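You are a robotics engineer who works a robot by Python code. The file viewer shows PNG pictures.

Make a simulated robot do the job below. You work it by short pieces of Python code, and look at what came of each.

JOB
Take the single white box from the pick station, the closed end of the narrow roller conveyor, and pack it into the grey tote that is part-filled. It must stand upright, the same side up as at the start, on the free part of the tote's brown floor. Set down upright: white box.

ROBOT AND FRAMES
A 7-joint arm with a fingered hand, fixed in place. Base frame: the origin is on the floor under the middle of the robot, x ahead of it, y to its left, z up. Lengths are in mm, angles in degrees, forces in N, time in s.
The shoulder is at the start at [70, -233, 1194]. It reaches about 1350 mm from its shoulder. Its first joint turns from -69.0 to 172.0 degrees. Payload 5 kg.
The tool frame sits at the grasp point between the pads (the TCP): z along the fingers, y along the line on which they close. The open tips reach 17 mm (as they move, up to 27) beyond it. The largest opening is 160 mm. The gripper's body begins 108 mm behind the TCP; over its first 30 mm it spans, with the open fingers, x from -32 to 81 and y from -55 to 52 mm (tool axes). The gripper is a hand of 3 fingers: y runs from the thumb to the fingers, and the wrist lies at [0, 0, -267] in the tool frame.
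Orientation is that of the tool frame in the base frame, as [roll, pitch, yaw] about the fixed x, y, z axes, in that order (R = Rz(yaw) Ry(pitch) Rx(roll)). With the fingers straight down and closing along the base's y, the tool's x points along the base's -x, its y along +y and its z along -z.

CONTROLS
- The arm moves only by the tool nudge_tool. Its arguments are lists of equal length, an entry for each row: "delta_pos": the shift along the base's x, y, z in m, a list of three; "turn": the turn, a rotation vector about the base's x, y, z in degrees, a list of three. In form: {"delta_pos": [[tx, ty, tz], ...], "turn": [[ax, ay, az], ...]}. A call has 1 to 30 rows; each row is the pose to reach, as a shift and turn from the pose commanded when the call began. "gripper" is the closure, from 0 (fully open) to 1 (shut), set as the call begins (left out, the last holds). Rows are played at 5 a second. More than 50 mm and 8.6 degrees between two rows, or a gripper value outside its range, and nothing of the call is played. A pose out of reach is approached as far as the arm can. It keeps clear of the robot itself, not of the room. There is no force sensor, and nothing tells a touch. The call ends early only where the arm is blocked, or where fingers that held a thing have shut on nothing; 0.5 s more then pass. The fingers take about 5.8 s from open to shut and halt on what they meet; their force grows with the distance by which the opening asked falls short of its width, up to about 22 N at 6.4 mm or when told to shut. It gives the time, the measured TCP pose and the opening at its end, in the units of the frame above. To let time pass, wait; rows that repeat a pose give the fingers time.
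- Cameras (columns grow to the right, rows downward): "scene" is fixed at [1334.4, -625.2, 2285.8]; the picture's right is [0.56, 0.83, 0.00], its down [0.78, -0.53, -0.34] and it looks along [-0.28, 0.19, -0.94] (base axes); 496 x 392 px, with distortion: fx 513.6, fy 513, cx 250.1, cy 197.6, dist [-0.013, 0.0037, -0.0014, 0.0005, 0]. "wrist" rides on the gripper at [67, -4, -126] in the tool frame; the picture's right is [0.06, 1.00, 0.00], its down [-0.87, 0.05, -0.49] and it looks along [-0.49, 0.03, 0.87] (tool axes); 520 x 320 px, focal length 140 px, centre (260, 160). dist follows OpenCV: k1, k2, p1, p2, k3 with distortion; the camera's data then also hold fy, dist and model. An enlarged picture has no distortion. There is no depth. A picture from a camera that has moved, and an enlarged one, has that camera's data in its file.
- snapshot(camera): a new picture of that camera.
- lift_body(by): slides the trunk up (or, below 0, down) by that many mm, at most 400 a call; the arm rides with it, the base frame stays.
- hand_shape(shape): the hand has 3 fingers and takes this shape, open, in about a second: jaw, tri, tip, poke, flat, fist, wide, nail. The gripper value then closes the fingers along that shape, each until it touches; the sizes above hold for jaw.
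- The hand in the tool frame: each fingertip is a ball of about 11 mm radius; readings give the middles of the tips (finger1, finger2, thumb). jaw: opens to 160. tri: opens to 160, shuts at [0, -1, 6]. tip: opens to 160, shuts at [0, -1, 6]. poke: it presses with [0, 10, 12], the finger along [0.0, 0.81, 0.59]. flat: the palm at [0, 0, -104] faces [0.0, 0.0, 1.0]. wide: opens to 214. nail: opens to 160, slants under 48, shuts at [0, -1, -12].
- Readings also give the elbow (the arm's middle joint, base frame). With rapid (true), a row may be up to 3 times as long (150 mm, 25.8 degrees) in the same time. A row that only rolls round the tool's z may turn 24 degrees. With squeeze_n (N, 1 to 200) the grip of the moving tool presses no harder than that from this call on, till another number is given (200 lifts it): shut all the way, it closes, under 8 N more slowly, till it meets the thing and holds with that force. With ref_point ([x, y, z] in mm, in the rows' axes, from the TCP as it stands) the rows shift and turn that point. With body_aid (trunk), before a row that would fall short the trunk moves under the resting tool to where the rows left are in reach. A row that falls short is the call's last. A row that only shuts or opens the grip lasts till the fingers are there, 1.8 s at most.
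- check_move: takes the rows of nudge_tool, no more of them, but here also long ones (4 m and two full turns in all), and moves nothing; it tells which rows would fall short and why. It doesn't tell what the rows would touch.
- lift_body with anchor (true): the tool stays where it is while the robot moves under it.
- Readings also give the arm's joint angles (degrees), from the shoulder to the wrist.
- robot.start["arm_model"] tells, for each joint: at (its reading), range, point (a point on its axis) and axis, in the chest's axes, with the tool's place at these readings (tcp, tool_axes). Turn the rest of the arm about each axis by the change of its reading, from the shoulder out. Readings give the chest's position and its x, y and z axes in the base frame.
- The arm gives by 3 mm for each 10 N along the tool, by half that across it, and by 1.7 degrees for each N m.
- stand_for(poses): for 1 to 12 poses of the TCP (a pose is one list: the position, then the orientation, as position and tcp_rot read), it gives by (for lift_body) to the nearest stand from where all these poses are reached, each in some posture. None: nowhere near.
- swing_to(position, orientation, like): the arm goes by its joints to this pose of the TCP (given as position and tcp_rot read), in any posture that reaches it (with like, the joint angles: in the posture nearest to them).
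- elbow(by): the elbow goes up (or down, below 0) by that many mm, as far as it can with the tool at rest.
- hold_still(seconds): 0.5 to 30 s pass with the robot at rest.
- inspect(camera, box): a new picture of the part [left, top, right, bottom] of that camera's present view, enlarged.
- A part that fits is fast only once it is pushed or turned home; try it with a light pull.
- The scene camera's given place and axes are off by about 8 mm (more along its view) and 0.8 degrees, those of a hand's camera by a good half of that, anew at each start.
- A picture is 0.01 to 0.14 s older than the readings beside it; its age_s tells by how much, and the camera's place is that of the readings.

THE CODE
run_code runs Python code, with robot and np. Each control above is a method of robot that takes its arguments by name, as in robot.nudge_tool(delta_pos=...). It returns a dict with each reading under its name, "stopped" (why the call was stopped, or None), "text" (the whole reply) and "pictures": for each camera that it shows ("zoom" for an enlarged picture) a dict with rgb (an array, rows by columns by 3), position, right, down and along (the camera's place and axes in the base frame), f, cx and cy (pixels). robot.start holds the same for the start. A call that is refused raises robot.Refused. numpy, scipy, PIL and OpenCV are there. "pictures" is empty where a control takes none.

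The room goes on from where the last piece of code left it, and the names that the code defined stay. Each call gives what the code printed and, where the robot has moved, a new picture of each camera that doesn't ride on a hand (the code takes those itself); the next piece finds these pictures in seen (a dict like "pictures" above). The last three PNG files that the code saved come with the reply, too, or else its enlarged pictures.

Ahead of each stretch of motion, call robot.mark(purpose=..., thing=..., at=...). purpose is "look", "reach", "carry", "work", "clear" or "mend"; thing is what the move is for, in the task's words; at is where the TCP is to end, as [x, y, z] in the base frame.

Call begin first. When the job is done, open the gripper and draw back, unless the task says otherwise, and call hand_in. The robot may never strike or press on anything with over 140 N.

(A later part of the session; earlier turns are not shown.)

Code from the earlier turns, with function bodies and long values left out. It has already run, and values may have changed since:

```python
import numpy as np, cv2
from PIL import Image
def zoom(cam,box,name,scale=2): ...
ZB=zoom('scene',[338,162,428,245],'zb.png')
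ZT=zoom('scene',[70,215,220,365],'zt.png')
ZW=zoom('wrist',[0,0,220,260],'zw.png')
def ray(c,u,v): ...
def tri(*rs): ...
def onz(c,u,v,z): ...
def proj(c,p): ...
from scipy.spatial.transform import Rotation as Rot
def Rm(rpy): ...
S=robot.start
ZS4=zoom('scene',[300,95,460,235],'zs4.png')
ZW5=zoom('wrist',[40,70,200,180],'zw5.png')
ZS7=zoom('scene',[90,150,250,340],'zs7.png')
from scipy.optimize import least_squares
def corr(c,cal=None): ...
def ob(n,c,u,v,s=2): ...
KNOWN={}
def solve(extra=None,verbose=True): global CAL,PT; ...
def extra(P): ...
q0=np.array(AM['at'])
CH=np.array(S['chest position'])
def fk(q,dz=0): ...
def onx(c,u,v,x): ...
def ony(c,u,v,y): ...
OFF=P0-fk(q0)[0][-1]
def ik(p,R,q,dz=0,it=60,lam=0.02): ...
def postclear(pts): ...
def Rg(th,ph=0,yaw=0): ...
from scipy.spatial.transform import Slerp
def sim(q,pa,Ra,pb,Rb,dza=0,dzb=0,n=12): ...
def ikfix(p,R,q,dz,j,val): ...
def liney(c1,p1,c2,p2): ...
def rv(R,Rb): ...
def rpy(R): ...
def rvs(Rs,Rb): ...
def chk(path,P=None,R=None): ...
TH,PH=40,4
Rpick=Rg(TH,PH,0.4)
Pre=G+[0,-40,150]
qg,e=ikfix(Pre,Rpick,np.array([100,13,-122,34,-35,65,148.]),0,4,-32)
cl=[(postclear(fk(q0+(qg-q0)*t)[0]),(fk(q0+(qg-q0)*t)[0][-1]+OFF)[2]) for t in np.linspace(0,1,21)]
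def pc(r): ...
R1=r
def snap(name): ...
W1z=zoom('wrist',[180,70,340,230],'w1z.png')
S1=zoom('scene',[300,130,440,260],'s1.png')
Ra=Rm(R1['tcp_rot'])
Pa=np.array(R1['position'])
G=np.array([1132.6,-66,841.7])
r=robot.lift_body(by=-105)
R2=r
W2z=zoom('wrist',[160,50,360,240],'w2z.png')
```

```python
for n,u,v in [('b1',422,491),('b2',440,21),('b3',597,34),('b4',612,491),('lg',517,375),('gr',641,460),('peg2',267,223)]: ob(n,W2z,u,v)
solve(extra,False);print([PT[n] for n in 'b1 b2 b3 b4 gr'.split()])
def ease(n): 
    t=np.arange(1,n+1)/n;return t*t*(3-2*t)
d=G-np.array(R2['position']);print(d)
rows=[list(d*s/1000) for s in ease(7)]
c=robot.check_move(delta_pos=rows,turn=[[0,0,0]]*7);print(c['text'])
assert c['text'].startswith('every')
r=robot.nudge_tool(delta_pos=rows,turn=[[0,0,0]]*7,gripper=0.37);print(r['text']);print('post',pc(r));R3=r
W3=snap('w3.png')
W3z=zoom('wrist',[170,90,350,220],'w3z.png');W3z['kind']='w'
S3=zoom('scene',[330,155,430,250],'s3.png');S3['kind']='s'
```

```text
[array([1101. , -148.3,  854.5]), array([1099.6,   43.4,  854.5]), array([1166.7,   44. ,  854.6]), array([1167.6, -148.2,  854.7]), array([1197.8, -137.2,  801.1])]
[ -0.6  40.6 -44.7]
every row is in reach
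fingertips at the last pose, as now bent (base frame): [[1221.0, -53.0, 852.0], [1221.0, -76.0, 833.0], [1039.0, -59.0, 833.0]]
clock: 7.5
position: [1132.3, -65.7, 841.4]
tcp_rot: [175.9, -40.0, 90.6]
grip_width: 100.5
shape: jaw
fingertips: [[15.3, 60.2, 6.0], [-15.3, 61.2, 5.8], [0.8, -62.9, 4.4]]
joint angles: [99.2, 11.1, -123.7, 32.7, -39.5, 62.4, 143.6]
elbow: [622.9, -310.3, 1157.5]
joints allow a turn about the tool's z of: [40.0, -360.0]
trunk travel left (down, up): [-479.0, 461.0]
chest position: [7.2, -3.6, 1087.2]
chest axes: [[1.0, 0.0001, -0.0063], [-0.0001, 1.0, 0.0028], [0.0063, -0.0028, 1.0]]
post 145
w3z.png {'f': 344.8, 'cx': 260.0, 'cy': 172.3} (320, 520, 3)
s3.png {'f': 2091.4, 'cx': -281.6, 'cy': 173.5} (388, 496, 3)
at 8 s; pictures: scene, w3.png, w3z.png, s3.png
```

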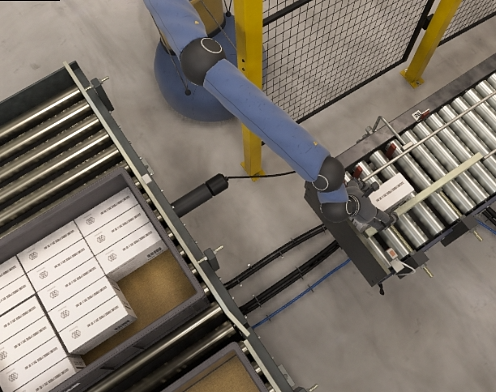

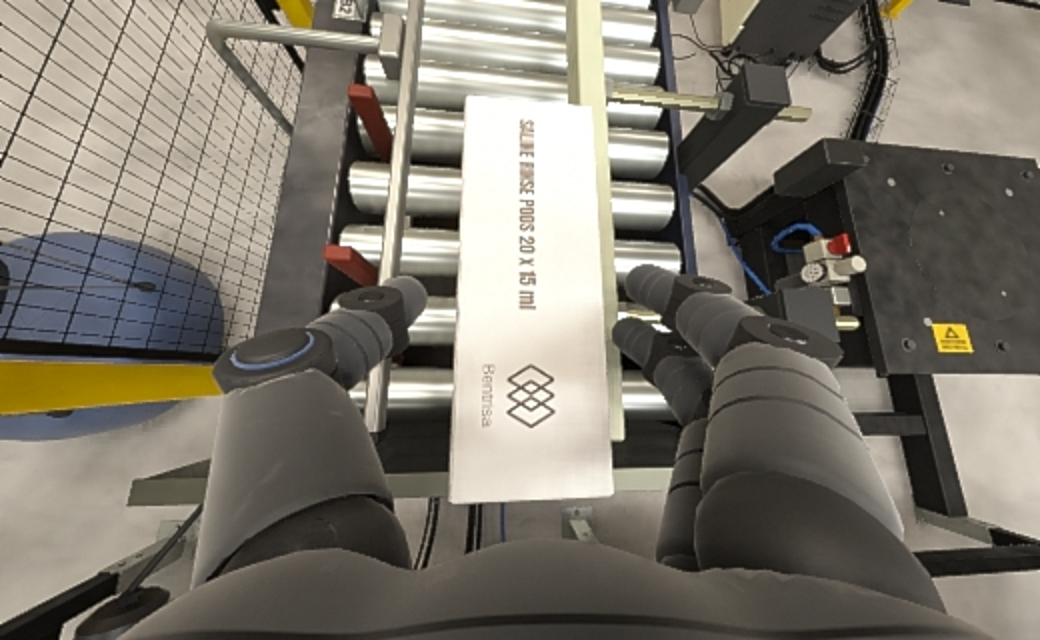

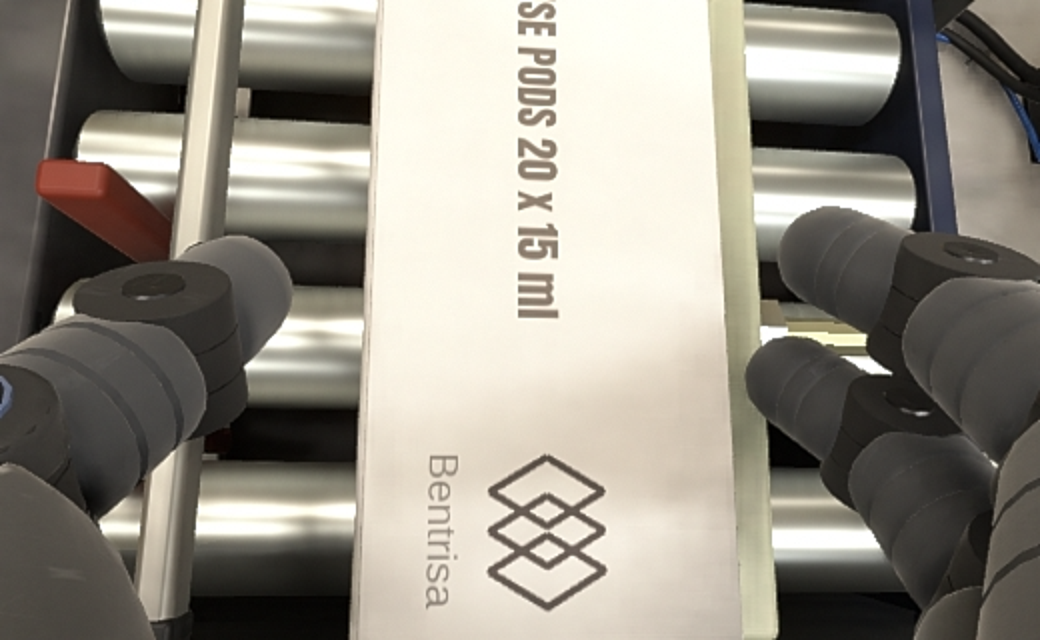

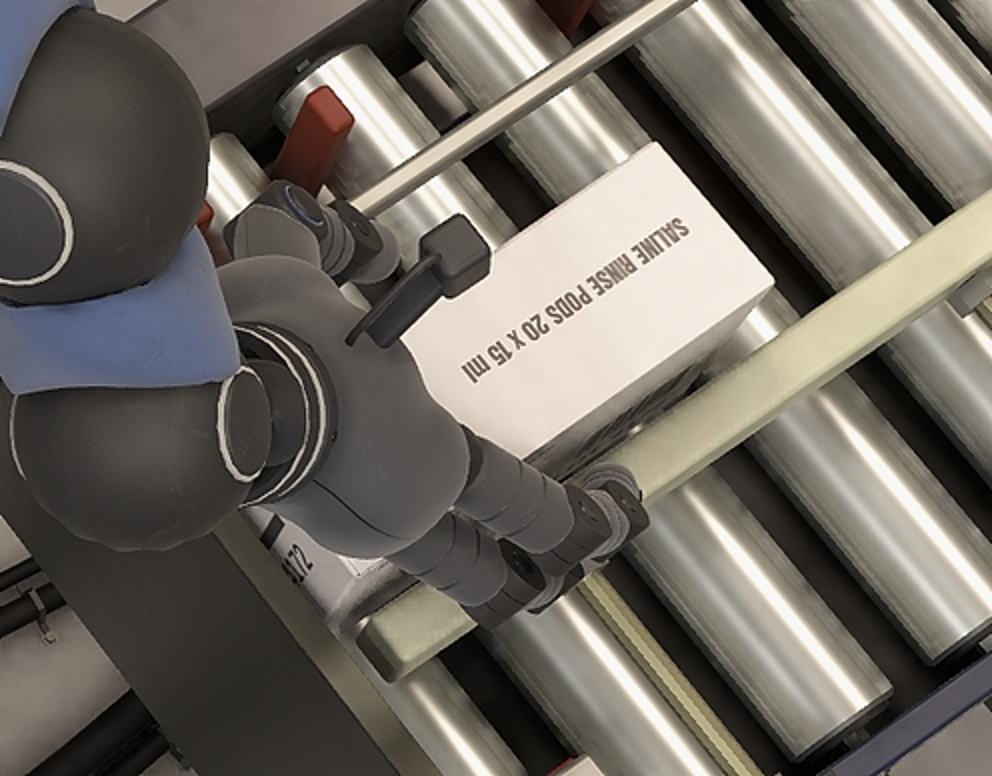

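```python
d=np.array([1.5,9,-9.])
robot.mark(purpose='reach',thing='white box',at=[float(x) for x in np.array(R3['position'])+d])
rows=[list(d*s/1000) for s in (0.55,1,1,1,1,1,1,1,1)]
r=robot.nudge_tool(delta_pos=rows,turn=[[0,0,0]]*len(rows),gripper=1.0);print(r['text']);print('post',pc(r));R4=r
print([np.array(r['position'])+Rm(r['tcp_rot'])@np.array(t) for t in r['fingertips']])
W4=snap('w4.png')
S4=zoom('scene',[330,155,430,250],'s4.png');S4['kind']='s'
for n in 'b1 b2 b3 b4 lg'.split(): print(n,proj(corr(W4),PT[n]),proj(corr(S4),PT[n]))
```

```text
clock: 10.6
position: [1131.6, -56.6, 830.5]
tcp_rot: [175.9, -40.0, 90.6]
grip_width: 60.9
shape: jaw
fingertips: [[15.3, 39.8, 6.4], [-15.5, 40.0, 6.1], [0.3, -43.6, 5.4]]
joint angles: [98.7, 10.7, -123.0, 32.8, -39.7, 61.3, 143.6]
elbow: [624.9, -306.4, 1154.1]
joints allow a turn about the tool's z of: [40.0, -360.0]
trunk travel left (down, up): [-479.0, 461.0]
chest position: [7.6, -3.7, 1087.1]
chest axes: [[1.0, 0.0, -0.0067], [0.0, 1.0, 0.0029], [0.0067, -0.0029, 1.0]]
post 141
[array([1171.6,  -42.2,  837.6]), array([1172. ,  -66. ,  818.1]), array([1088.4,  -51.4,  824.2])]
s4.png {'f': 2091.4, 'cx': -281.6, 'cy': 173.5} (388, 496, 3)
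b1 [450.4 546.7] [239.1 428. ]
b2 [469.2  97. ] [653.9 142. ]
b3 [603.8 109.1] [775.  283.3]
b4 [629.9 537.8] [356.  575.9]
lg [539.6 424.1] [387.2 436.1]
at 11 s; pictures: scene, w4.png, s4.png
```

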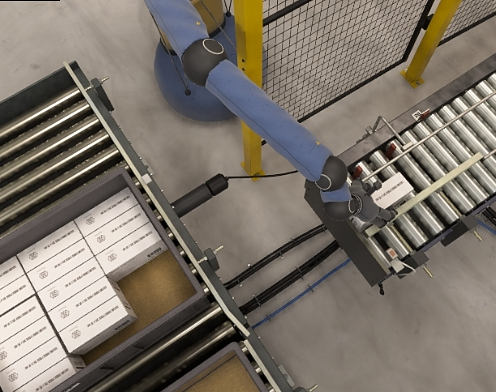

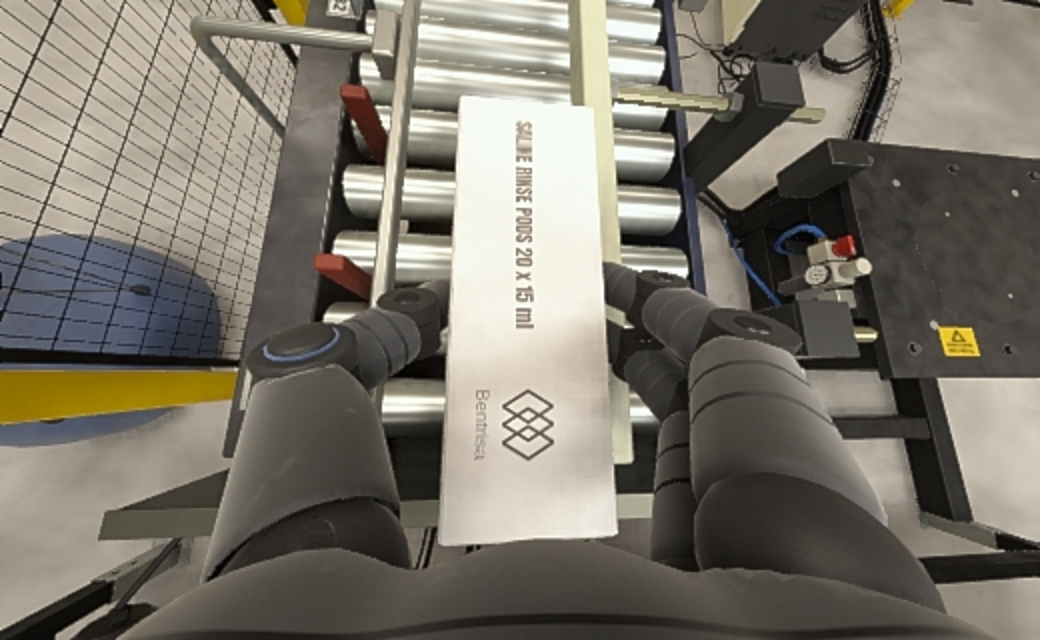

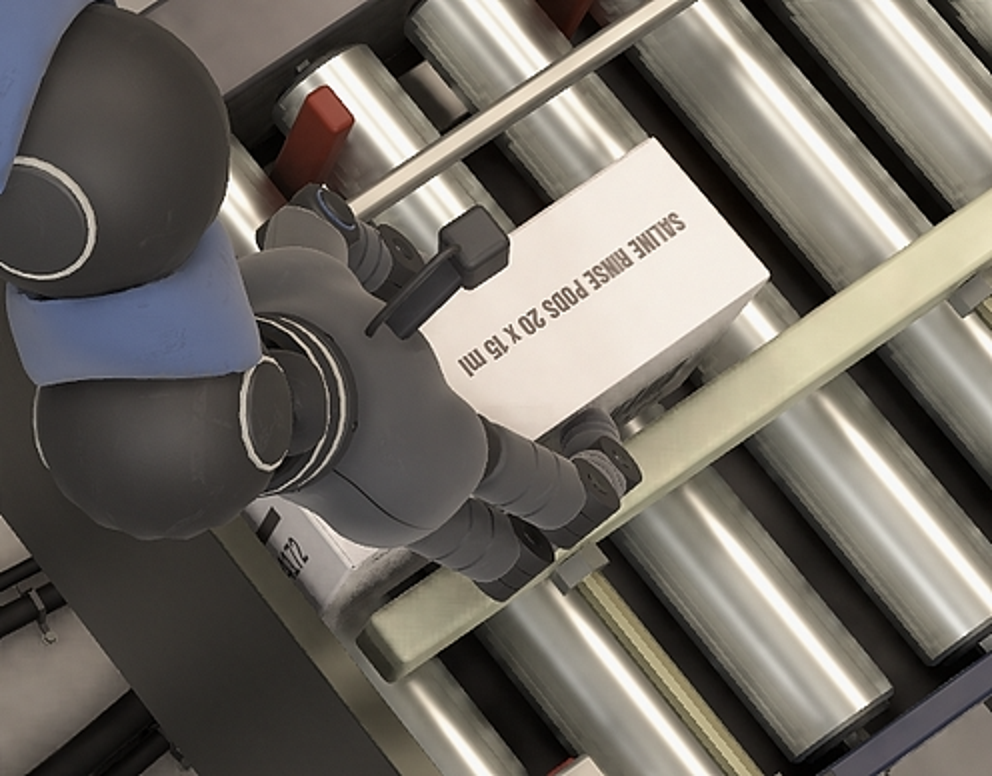

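```python
robot.mark(purpose='carry',thing='white box',at=[950.,-750.,750.])
r=robot.lift_body(by=170);print(r['text']);print('post',pc(r));R5=r
W5=snap('w5.png')
S5=zoom('scene',[335,150,455,270],'s5.png');S5['kind']='s'
W5z=zoom('wrist',[140,30,380,290],'w5z.png');W5z['kind']='w'
```

```text
clock: 13.2
position: [1132.1, -55.4, 1002.5]
tcp_rot: [176.0, -40.0, 90.6]
grip_width: 60.9
shape: jaw
fingertips: [[15.3, 39.8, 6.4], [-15.5, 40.0, 6.1], [0.3, -43.6, 5.4]]
joint angles: [98.9, 11.1, -123.1, 33.7, -39.1, 61.0, 144.2]
elbow: [625.2, -312.1, 1325.0]
trunk travel left (down, up): [-649.0, 291.0]
chest position: [8.2, -4.2, 1258.7]
chest axes: [[1.0, 0.0, -0.0069], [0.0, 1.0, 0.0028], [0.0069, -0.0028, 1.0]]
post 144
s5.png {'f': 1655.3, 'cx': -219.7, 'cy': 153.3} (388, 496, 3)
w5z.png {'f': 172.4, 'cx': 260.0, 'cy': 160.0} (320, 520, 3)
at 13 s; pictures: scene, w5.png, s5.png, w5z.png
```

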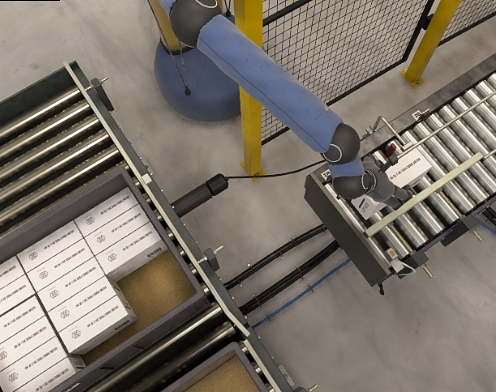

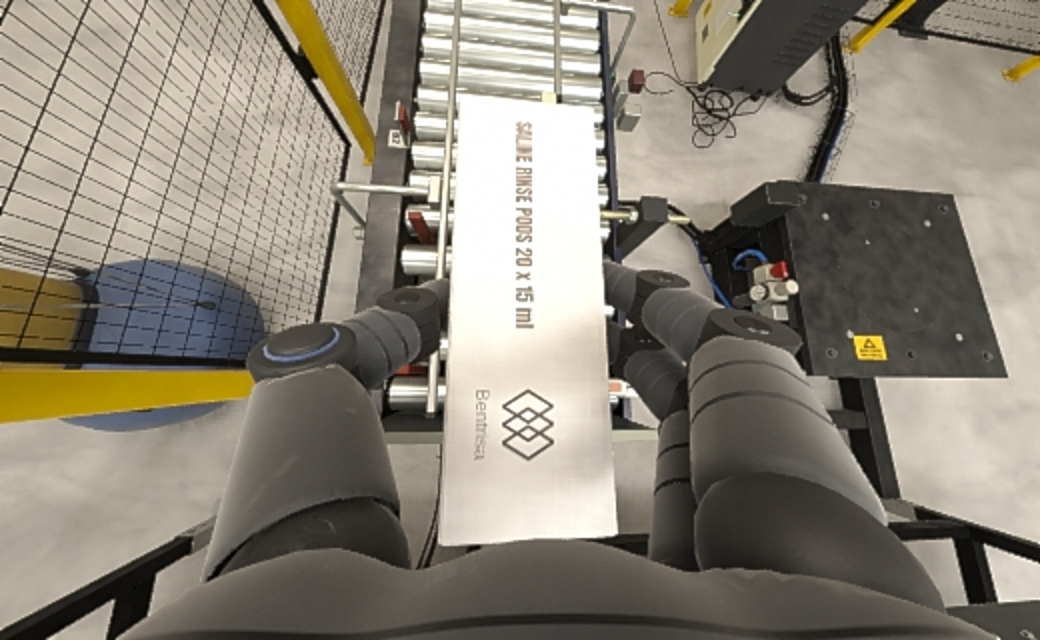

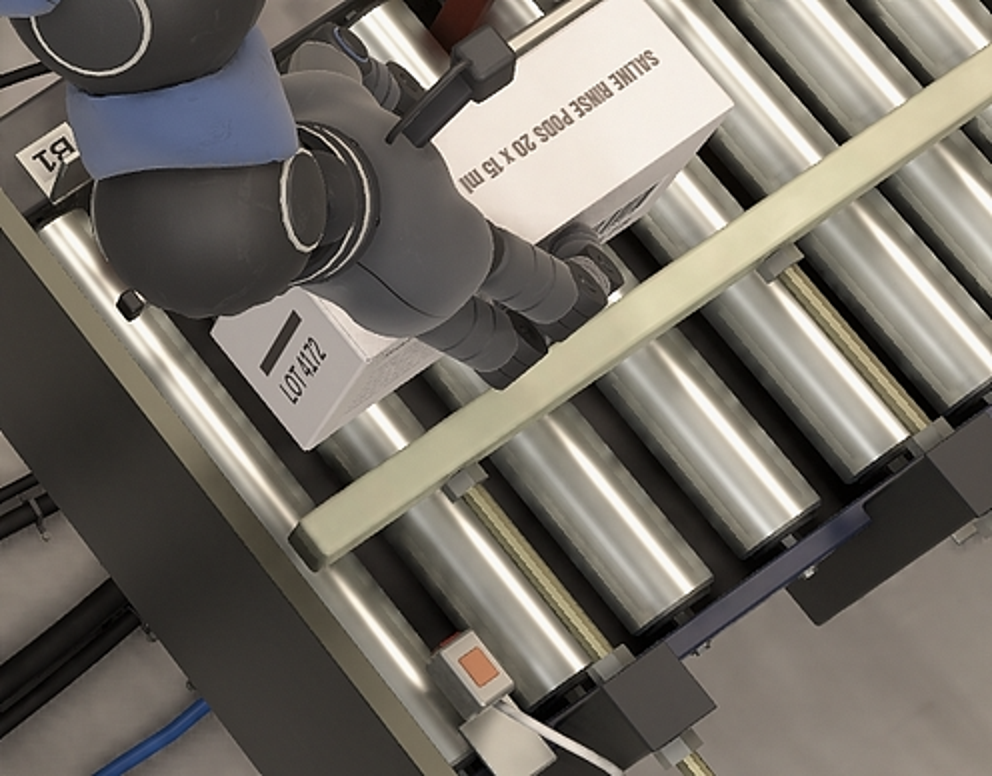

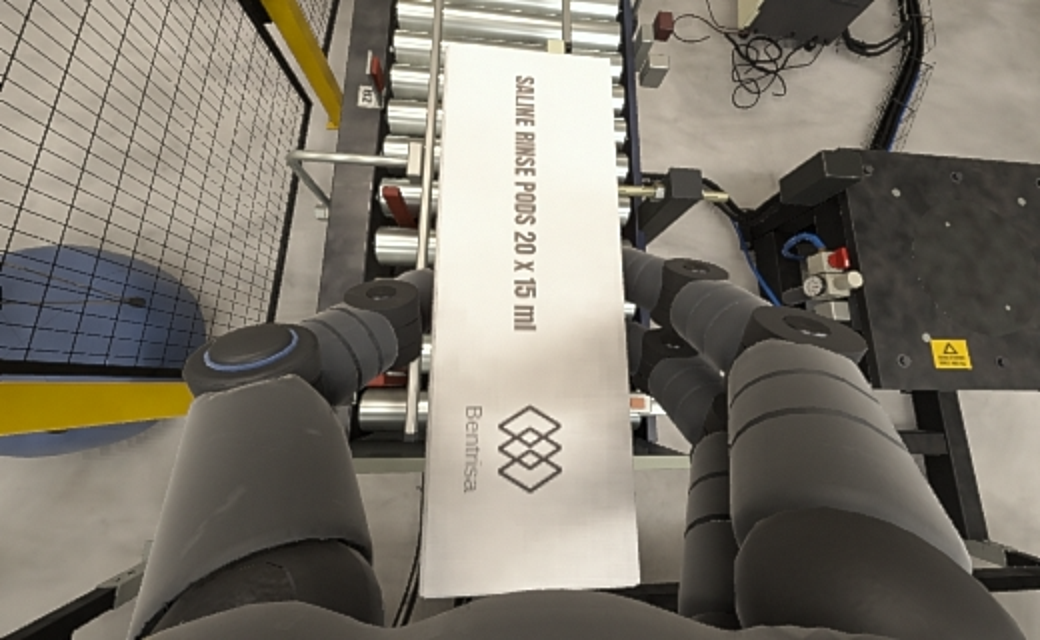

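```python
L,Wd,Hh=192.0,66.8,125.5
def corners(H=Hh):
    c={'b1':[-Wd/2,-L/2,0],'b2':[-Wd/2,L/2,0],'b3':[Wd/2,L/2,0],'b4':[Wd/2,-L/2,0]}
    c.update({'u'+k[1]:[v[0],v[1],-H] for k,v in list(c.items())})
    return {k:np.array(v) for k,v in c.items()}
def fitbox(obs,x0):
    cs=[corr(o[1]) for o in obs]
    def f(x):
        Rb=Rot.from_rotvec(x[3:6],degrees=True).as_matrix();C=corners(x[6])
        return np.r_[np.concatenate([proj(c,x[:3]+Rb@C[o[0]])-o[2:] for c,o in zip(cs,obs)])/2,(x[6]-Hh)/2]
    s=least_squares(f,np.r_[x0,Hh]);print('res',s.fun*2,'H',s.x[6]);return s.x[:3],Rot.from_rotvec(s.x[3:6],degrees=True).as_matrix()
obs5=[('b1',W5z,421,597),('b2',W5z,447,43),('b3',W5z,610,57),('b4',W5z,640,585),('b3',S5,735,105),('b4',S5,365,360),('u4',S5,306,450),('u1',S5,211,334)]
pb,Rb=fitbox(obs5,[1130,-51,1026,0,0,0]);print(pb,Rot.from_matrix(Rb).as_rotvec(degrees=True))
P5=np.array(R5['position']);Rt5=Rm(R5['tcp_rot'])
pbt=Rt5.T@(pb-P5);Rbt=Rt5.T@Rb
cT=corr(ZT);c7=corr(ZS7)
for z in (858,863,868): print(z,'scene',onz(c7,604,582,z),onz(c7,298,96,z),onz(cT,205,772,z),'wrist',onz(corr(ZW5),630,0,z),onz(corr(ZW5),752,400,z), onz(corr(ZW),280,555,z))
print('box3 edge',PT['A'],onz(cT,299,307,773.6),onz(cT,582,125,773.6),PT['B'],PT['C'])
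Rbox=Rot.from_euler('z',-90.3,degrees=True).as_matrix()
Rplace=Rbox@Rbt.T
Btop=np.array([954.5,-750,773.6]);T=Btop-Rplace@pbt;print('T',T,rpy(Rplace))
To=T+[0,0,245]
def carry(yf,n=26):
    out=[]
    Rend0=Rot.from_euler('z',90,degrees=True).as_matrix()@Rplace
    sl=Slerp([0,1],Rot.from_matrix([Rt5,Rend0]))
    for s in ease(n):
        out.append((P5+(To-P5)*s,Rot.from_euler('z',-90*yf(s),degrees=True).as_matrix()@sl(s).as_matrix()))
    return out
dz5=R5['chest position'][2]-CH[2]
OFF=P5-fk(np.array(R5['joint angles']),dz5)[0][-1];print(OFF)
for name,yf in [('lin',lambda s:s),('mid',lambda s:s**1.4),('late',lambda s:s**2)]:
    path=carry(yf);print(name,chk(path+[(T,Rplace)],P5,Rt5))
    q=np.array(R5['joint angles']);cl=[]
    for p,Rr in path:
        q,ep,er=ik(p,Rr,q,dz5,it=25);cl.append(round(postclear(fk(q,dz5)[0])))
    print(cl,q,ep)
```

```text
res [-1.3 -0.3 -1.1  0.5  2.1  1.2  0.1 -0.   0.1 -1.6  1.1  1.3  0.7  1.7
 -0.5 -1.8  0.3] H 125.754899661959
[1129.7  -51.4 1025.1] [ 0.4 -0.3  0.4]
858 scene [1060.6 -646.5  858. ] [ 632.5 -642.9  858. ] [1059.3 -984.8  858. ] wrist [ 758.3 -649.2  858. ] [ 850.5 -649.4  858. ] [1073.2 -817.4  858. ]
863 scene [1061.5 -646.5  863. ] [ 635.  -642.8  863. ] [1060.2 -983.6  863. ] wrist [ 758.4 -645.6  863. ] [ 848.4 -645.8  863. ] [1065.8 -809.8  863. ]
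868 scene [1062.5 -646.4  868. ] [ 637.5 -642.8  868. ] [1061.2 -982.3  868. ] wrist [ 758.5 -642.   868. ] [ 846.3 -642.2  868. ] [1058.5 -802.3  868. ]
box3 edge [ 847.3 -842.1  773.8] [ 847.9 -839.6  773.6] [ 847.8 -649.   773.6] [ 916.6 -843.5  773.6] [ 984.9 -845.4  773.9]
T [ 950.3 -752.2  751. ] [np.float64(176.41873060844034), np.float64(-39.59846340559574), np.float64(-0.38509137312111613)]
[ 7.3  0.  -8.4]
lin every row is in reach
[146, 158, 176, 199, 224, 250, 276, 301, 324, 345, 363, 379, 393, 405, 415, 422, 428, 432, 435, 437, 438, 439, 439, 440, 440, 440] [ 56.5  63.5 -32.6  74.3 -69.2 -24.4 172. ] 0.05242087485910209
mid every row is in reach
[145, 152, 166, 184, 205, 228, 254, 279, 303, 327, 348, 367, 384, 398, 410, 419, 427, 433, 437, 439, 440, 441, 441, 440, 440, 440] [ 56.4  63.5 -32.5  74.3 -69.2 -24.5 172. ] 0.017396020125159645
late every row is in reach
[144, 151, 162, 177, 194, 214, 235, 258, 281, 304, 327, 348, 367, 385, 400, 412, 422, 429, 435, 439, 442, 443, 442, 441, 440, 440] [ 56.4  63.5 -32.5  74.3 -69.2 -24.4 172. ] 0.02966037275871903
at 13 s; pictures: scene
```

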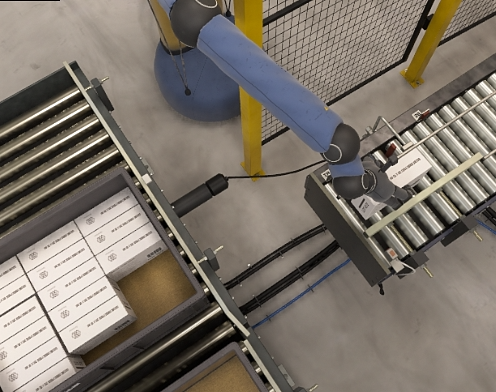

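```python
Btop=np.array([954.5,-747,773.6]);T=Btop-Rplace@pbt;To=T+[0,0,245]
path=carry(lambda s:s**1.15,26)
dp=np.array([p-P5 for p,_ in path]);tr=rvs([x for _,x in path],Rt5)
print(np.linalg.norm(np.diff(dp,axis=0),axis=1).max(),np.linalg.norm(np.diff(tr,axis=0),axis=1).max())
c=chk(path+[(T,Rplace)],P5,Rt5);print(c);assert c.startswith('every')
robot.mark(purpose='carry',thing='white box',at=[float(x) for x in T])
r=robot.nudge_tool(delta_pos=(dp/1000).tolist(),turn=tr);print(r['text']);print('post',pc(r),To);R6=r
W6=snap('w6.png')
S6=zoom('scene',[60,215,220,365],'s6.png');S6['kind']='s'
W6z=zoom('wrist',[140,30,380,290],'w6z.png');W6z['kind']='w'
```

```text
41.29715194698438 5.475708767389019
every row is in reach
clock: 19.5
position: [950.6, -750.4, 996.1]
tcp_rot: [176.1, -39.4, -0.3]
grip_width: 60.8
shape: jaw
fingertips: [[15.3, 39.8, 6.4], [-15.5, 40.0, 6.1], [0.3, -43.6, 5.4]]
joint angles: [58.0, 64.0, -35.7, 75.3, -68.4, -24.2, 173.5]
elbow: [311.2, -729.6, 1141.1]
joints allow a turn about the tool's z of: [0.0, -360.0]
trunk travel left (down, up): [-649.0, 291.0]
chest position: [5.8, -8.3, 1258.3]
chest axes: [[1.0, 0.0, -0.0044], [0.0001, 1.0, 0.0066], [0.0044, -0.0066, 1.0]]
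post 440 [ 950.3 -749.2  996. ]
s6.png {'f': 1318.9, 'cx': 531.8, 'cy': -44.9} (388, 496, 3)
w6z.png {'f': 172.4, 'cx': 260.0, 'cy': 160.0} (320, 520, 3)
at 19 s; pictures: scene, w6.png, s6.png, w6z.png
```

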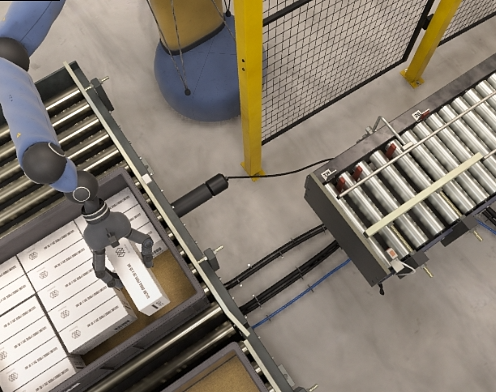

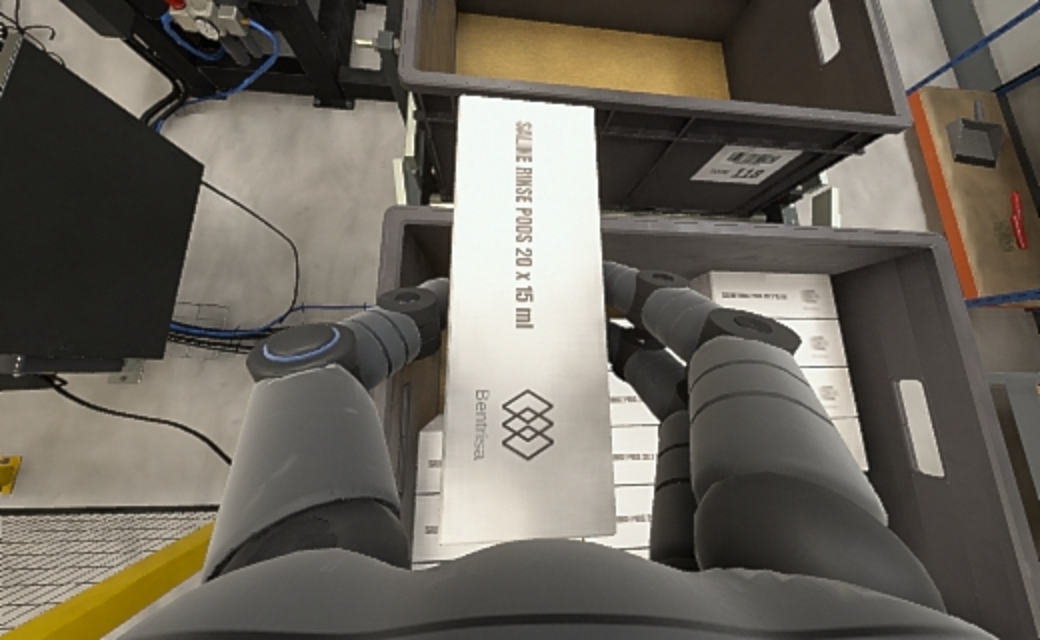

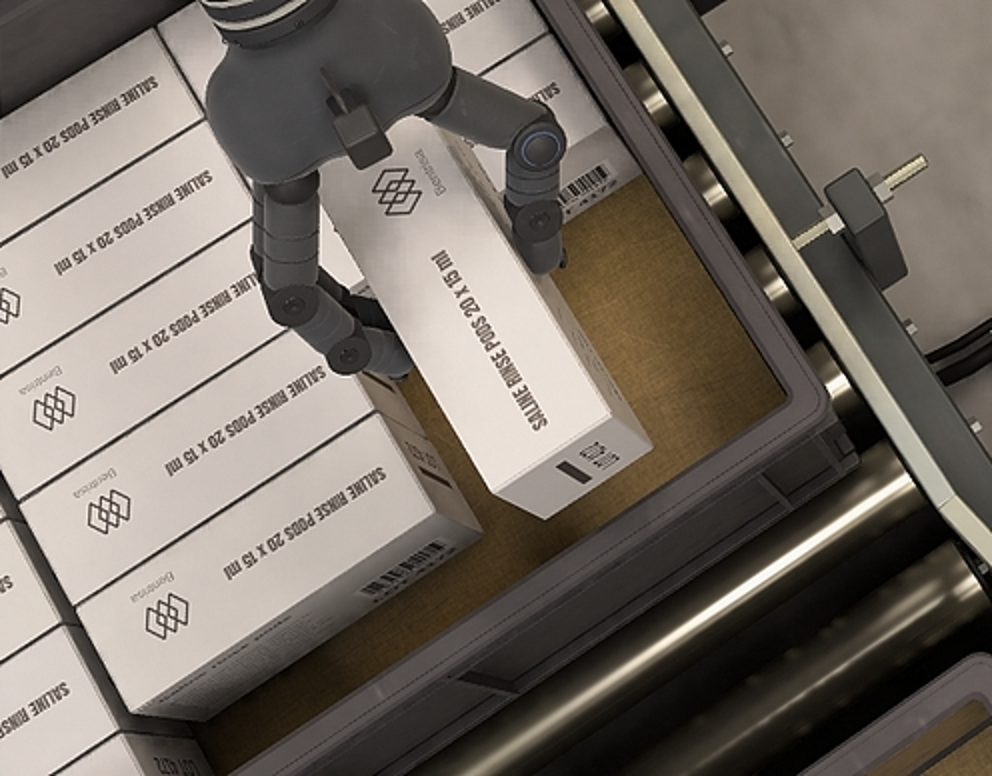

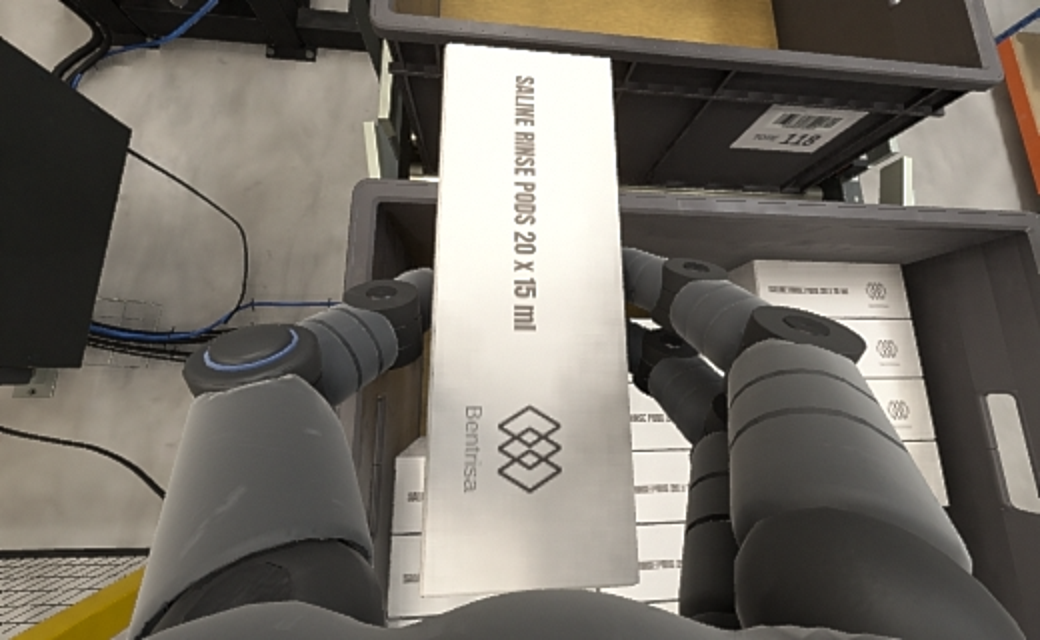

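```python
ob('rim',ZS7,604,582);ob('rim',W6z,377,202)
ob('A2',ZT,582,125);ob('A2',W6z,396,457)
ob('A3',ZT,523,32);ob('A3',W6z,392,535)
def extra2(P):
    return list(extra(P))+[(P['A2'][2]-P['A'][2]),(P['A3'][2]-P['A'][2])]
solve(extra2,False);print({n:PT[n] for n in 'A A2 A3 B C rim'.split()})
obs6=[('b1',W6z,421,597),('b2',W6z,447,43),('b3',W6z,610,57),('b4',W6z,640,585),('b2',S6,612,417),('b3',S6,493,493),('u2',S6,653,448),('u3',S6,545,519)]
pb6,Rb6=fitbox(obs6,[954,-747,1018,0,0,-90]);print(pb6,Rot.from_matrix(Rb6).as_euler('xyz',degrees=True))
for k,v in corners().items(): print(k,pb6+Rb6@v)
P6=np.array(R6['position']);Rt6=Rm(R6['tcp_rot']);print('pred',P6+Rt6@pbt)
c=corr(W6z)
print('far rim',onz(c,625,210,PT['rim'][2]),onz(c,1020,231,PT['rim'][2]),'6th box far edge',onz(c,753,261,774),onz(c,902,265,774))
Wa=zoom('wrist',[180,90,240,150],'wa.png');Wb=zoom('wrist',[295,95,385,165],'wb.png');Wa['kind']=Wb['kind']='w'
```

```text
{'A': array([ 847.1, -841. ,  774. ]), 'A2': array([ 848. , -647.9,  774.1]), 'A3': array([ 779.1, -647.6,  774. ]), 'B': array([ 916.3, -842.6,  773.8]), 'C': array([ 984.5, -844.5,  774.1]), 'rim': array([1061.9, -645.2,  867.6])}
res [-1.4  1.  -2.4  0.3  0.4  1.6  1.1 -0.5  0.4 -1.2 -2.   2.9  1.8  0.2
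 -0.7  2.7 -0.8] H 124.66211341402644
[ 953.5 -749.1 1017.6] [ -0.5   0.3 -90.3]
b1 [ 857.7 -715.3 1018.6]
b2 [1049.7 -716.2 1016.9]
b3 [1049.4 -783.  1016.6]
b4 [ 857.4 -782.1 1018.3]
u1 [ 856.6 -714.7  893.1]
u2 [1048.6 -715.6  891.4]
u3 [1048.2 -782.4  891.1]
u4 [ 856.3 -781.5  892.8]
pred [ 954.8 -748.1 1018.6]
far rim [1063.5 -850.3  867.6] [ 1058.7 -1243.1   867.6] 6th box far edge [ 1056.4 -1042.9   774. ] [ 1056.6 -1239.    774. ]
wa.png {'f': 747.0, 'cx': 526.7, 'cy': 373.3} (320, 520, 3)
wb.png {'f': 640.3, 'cx': -105.7, 'cy': 297.1} (320, 520, 3)
at 19 s; pictures: wa.png, wb.png
```

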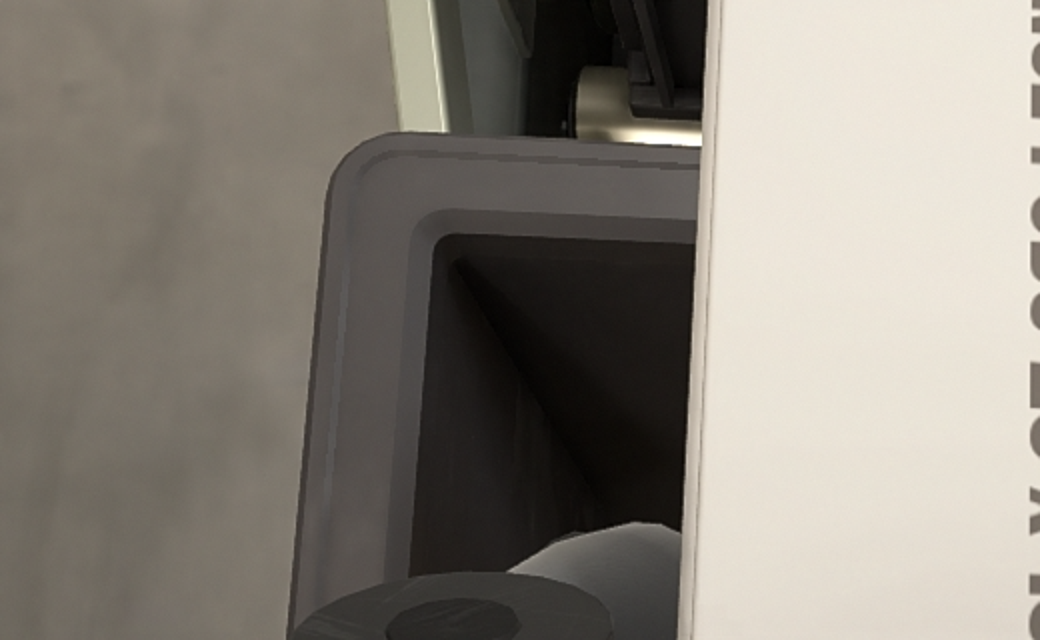

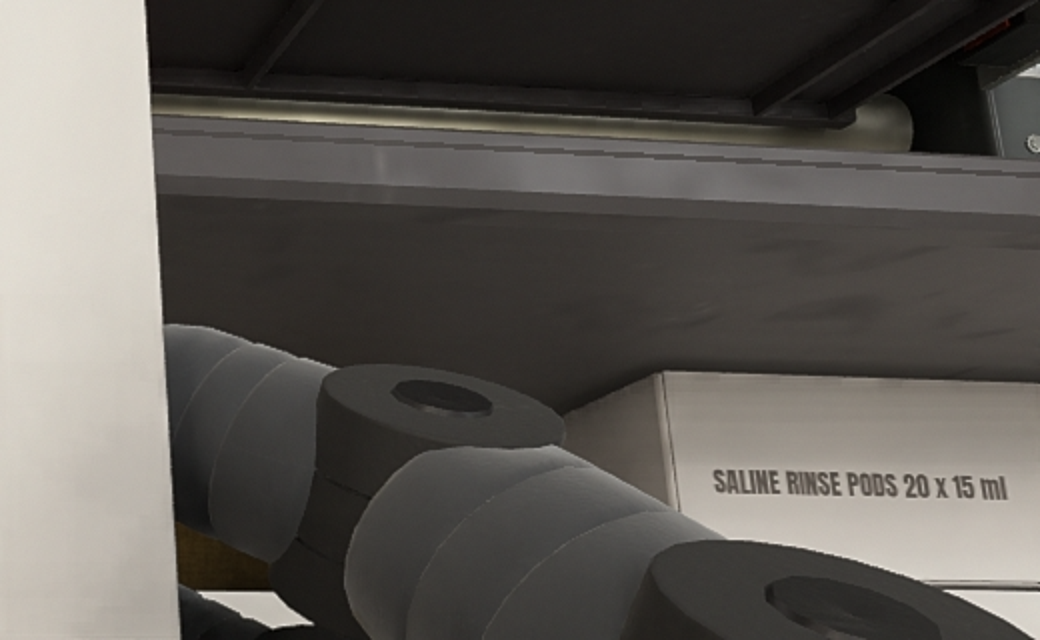

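```python
d=np.array([1.0,1.5,-244.5]);n=16
t=np.arange(1,n+1)/n;s=6*t**2-8*t**3+3*t**4
rows=[[d[0]*min(1,4*k)/1000,d[1]*min(1,4*k)/1000,d[2]*x/1000] for k,x in zip(t,s)]
turn=[[0.3*min(1,4*k),-0.2*min(1,4*k),0.1*min(1,4*k)] for k in t]
c=robot.check_move(delta_pos=rows,turn=turn);print(c['text']);assert c['text'].startswith('every')
robot.mark(purpose='carry',thing='white box',at=[float(x) for x in P6+d])
r=robot.nudge_tool(delta_pos=rows,turn=turn);print(r['text'],P6+d);R7=r
W7=snap('w7.png')
S7=zoom('scene',[70,215,220,365],'s7.png');S7['kind']='s'
W7z=zoom('wrist',[140,30,380,290],'w7z.png');W7z['kind']='w'
```

```text
every row is in reach
fingertips at the last pose, as now bent (base frame): [[964.0, -789.0, 759.0], [941.0, -788.0, 740.0], [956.0, -705.0, 746.0]]
clock: 22.7
position: [949.9, -748.8, 752.8]
tcp_rot: [176.8, -39.7, -0.7]
grip_width: 60.8
shape: jaw
fingertips: [[15.3, 39.8, 6.4], [-15.5, 40.0, 6.1], [0.3, -43.6, 5.4]]
joint angles: [41.2, 60.4, -38.3, 69.8, -45.6, -20.3, 164.0]
elbow: [285.6, -709.0, 1054.5]
joints allow a turn about the tool's z of: [270.0, -360.0]
trunk travel left (down, up): [-649.0, 291.0]
chest position: [5.5, -8.4, 1258.5]
chest axes: [[1.0, 0.0, -0.0041], [0.0, 1.0, 0.0066], [0.0041, -0.0066, 1.0]] [ 951.6 -748.9  751.6]
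s7.png {'f': 1319.6, 'cx': 518.9, 'cy': -44.9} (388, 496, 3)
w7z.png {'f': 172.4, 'cx': 260.0, 'cy': 160.0} (320, 520, 3)
at 23 s; pictures: scene, w7.png, s7.png, w7z.png
```

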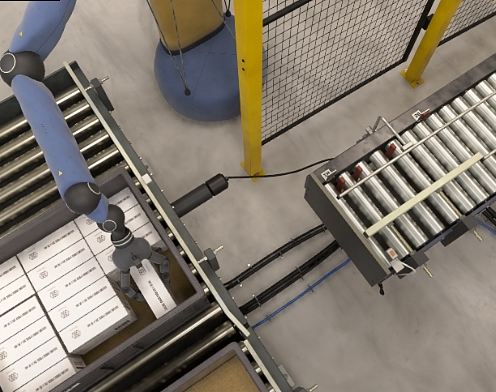

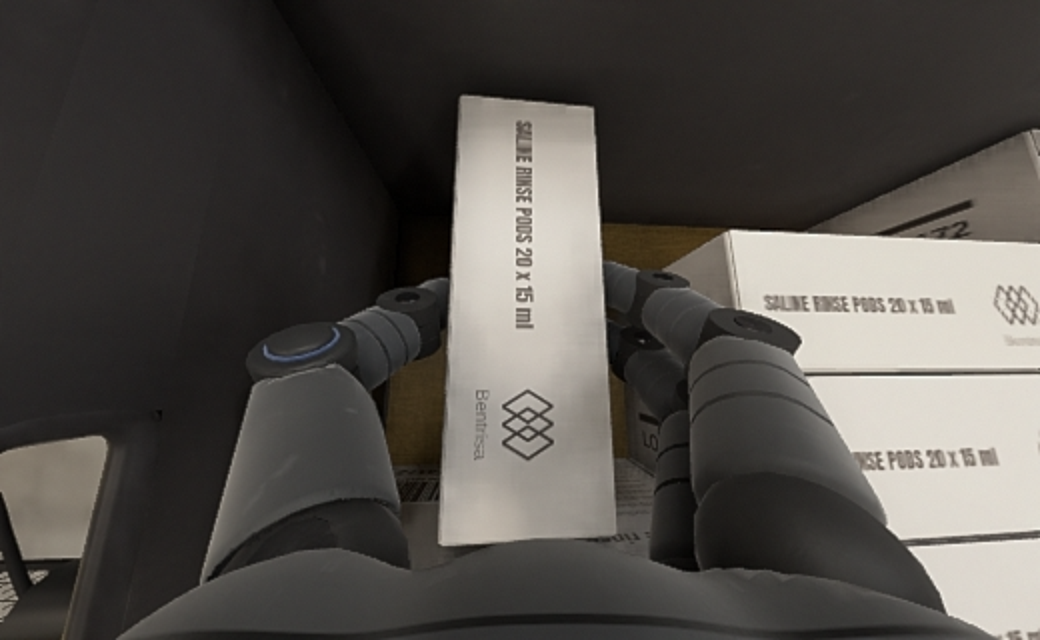

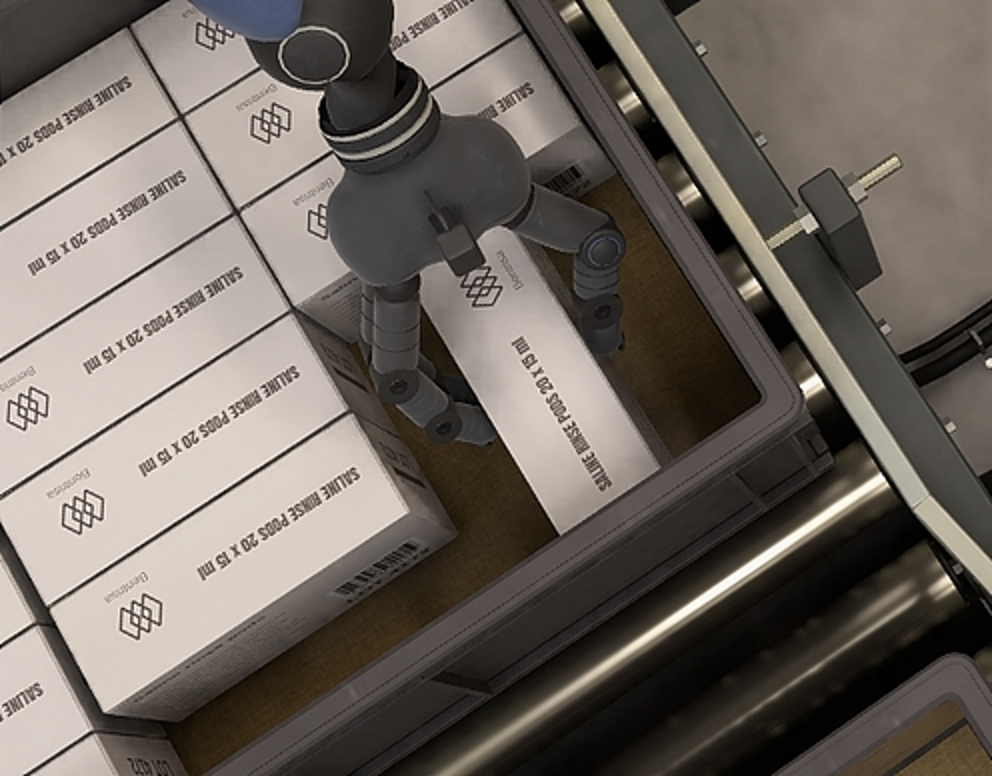

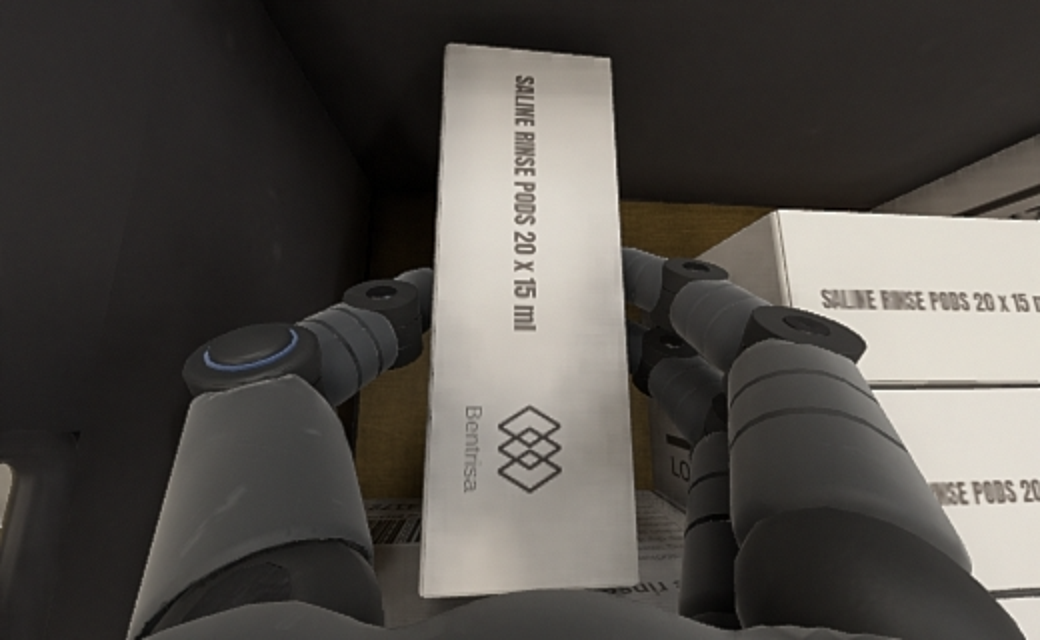

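```python
print(proj(corr(W7z),PT['C']),proj(corr(W7),PT['l5']))
ob('C',W7z,777,210);ob('l5',W7,1018,304,3)
solve(extra2,False);print({n:PT[n] for n in 'A A2 B C l5'.split()})
P7=np.array(R7['position']);Rt7=Rm(R7['tcp_rot'])
for nm,(pt_,rt_) in {'pick fit':(pbt,Rbt),'over fit':(Rt6.T@(pb6-P6),Rt6.T@Rb6)}.items():
    pb7=P7+Rt7@pt_;Rb7=Rt7@rt_
    print(nm,pb7,Rot.from_matrix(Rb7).as_euler('xyz',degrees=True),[(pb7+Rb7@v).round(1).tolist() for k,v in corners().items() if k[0]=='u'])
print('floor',tri((PT['C'],np.array([0,0,1.])),ray(corr(ZT),457,537)))
```

```text
[777.3 217.2] [1017.2  312. ]
  res f1 w [-2.2 -8.5]
  res f2 w [-0.7 -7.3]
  res l5 w [0.8 4.1]
{'A': array([ 847.9, -840.8,  774.5]), 'A2': array([ 848.3, -648.1,  774.5]), 'B': array([ 917.1, -842.3,  774.3]), 'C': array([ 985.6, -844. ,  774.7]), 'l5': array([ 950.7, -995. ,  774.4])}
pick fit [ 954.  -746.7  775.4] [  0.1   0.3 -90.4] [[858.5, -712.1, 649.9], [1050.5, -713.3, 650.2], [1050.0, -780.1, 649.9], [858.0, -778.9, 649.5]]
over fit [ 952.7 -747.7  774.3] [ -0.2   0.8 -90.2] [[856.4, -712.2, 649.7], [1048.4, -713.0, 649.0], [1048.1, -779.8, 648.0], [856.1, -779.0, 648.7]]
floor (array([ 985.8, -844.4,  652.1]), [0.4, 0.4])
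at 23 s; pictures: none, as the robot has not moved
```

```python
end=P7+[-25,0,220]
robot.mark(purpose='clear',thing='white box',at=[float(x) for x in end])
r=robot.nudge_tool(delta_pos=[[0,0,0]],turn=[[0,0,0]],gripper=0.45);print(r['text']);R8=r
W8=snap('w8.png')
assert r['grip_width']>80
s=ease(10)
rows=[[-0.025*x**2,0,0.22*x] for x in s]
c=robot.check_move(delta_pos=rows,turn=[[0,0,0]]*10);print(c['text']);assert c['text'].startswith('every')
r=robot.nudge_tool(delta_pos=rows,turn=[[0,0,0]]*10,gripper=0.0);print(r['text']);R9=r
W9=snap('w9.png')
S9=zoom('scene',[70,215,220,365],'s9.png');S9['kind']='s'
```

```text
clock: 23.9
position: [950.7, -749.1, 753.9]
tcp_rot: [176.8, -39.7, -0.7]
grip_width: 88.9
shape: jaw
fingertips: [[15.2, 54.3, 6.1], [-15.2, 54.3, 5.5], [-0.5, -56.6, 4.6]]
joint angles: [41.3, 60.3, -38.3, 69.7, -45.6, -20.3, 163.9]
elbow: [285.6, -709.0, 1054.5]
joints allow a turn about the tool's z of: [270.0, -360.0]
trunk travel left (down, up): [-649.0, 291.0]
chest position: [5.7, -7.9, 1258.8]
chest axes: [[1.0, 0.0, -0.0039], [0.0, 1.0, 0.0063], [0.0039, -0.0063, 1.0]]
every row is in reach
fingertips at the last pose, as now bent (base frame): [[938.0, -803.0, 980.0], [915.0, -802.0, 960.0], [931.0, -692.0, 966.0]]
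clock: 26.3
position: [923.6, -751.1, 972.5]
tcp_rot: [176.8, -39.7, -0.7]
grip_width: 160.1
shape: jaw
fingertips: [[14.8, 89.9, 6.4], [-15.3, 90.3, 6.7], [-0.1, -92.1, 5.4]]
joint angles: [49.3, 64.8, -27.5, 79.2, -68.0, -25.2, 173.4]
elbow: [282.8, -734.4, 1116.6]
joints allow a turn about the tool's z of: [0.0, -360.0]
trunk travel left (down, up): [-649.0, 291.0]
chest position: [4.2, -7.8, 1259.8]
chest axes: [[1.0, 0.0, -0.0037], [0.0, 1.0, 0.0063], [0.0037, -0.0063, 1.0]]
s9.png {'f': 1319.6, 'cx': 518.9, 'cy': -44.9} (388, 496, 3)
at 26 s; pictures: scene, w8.png, w9.png, s9.png
```

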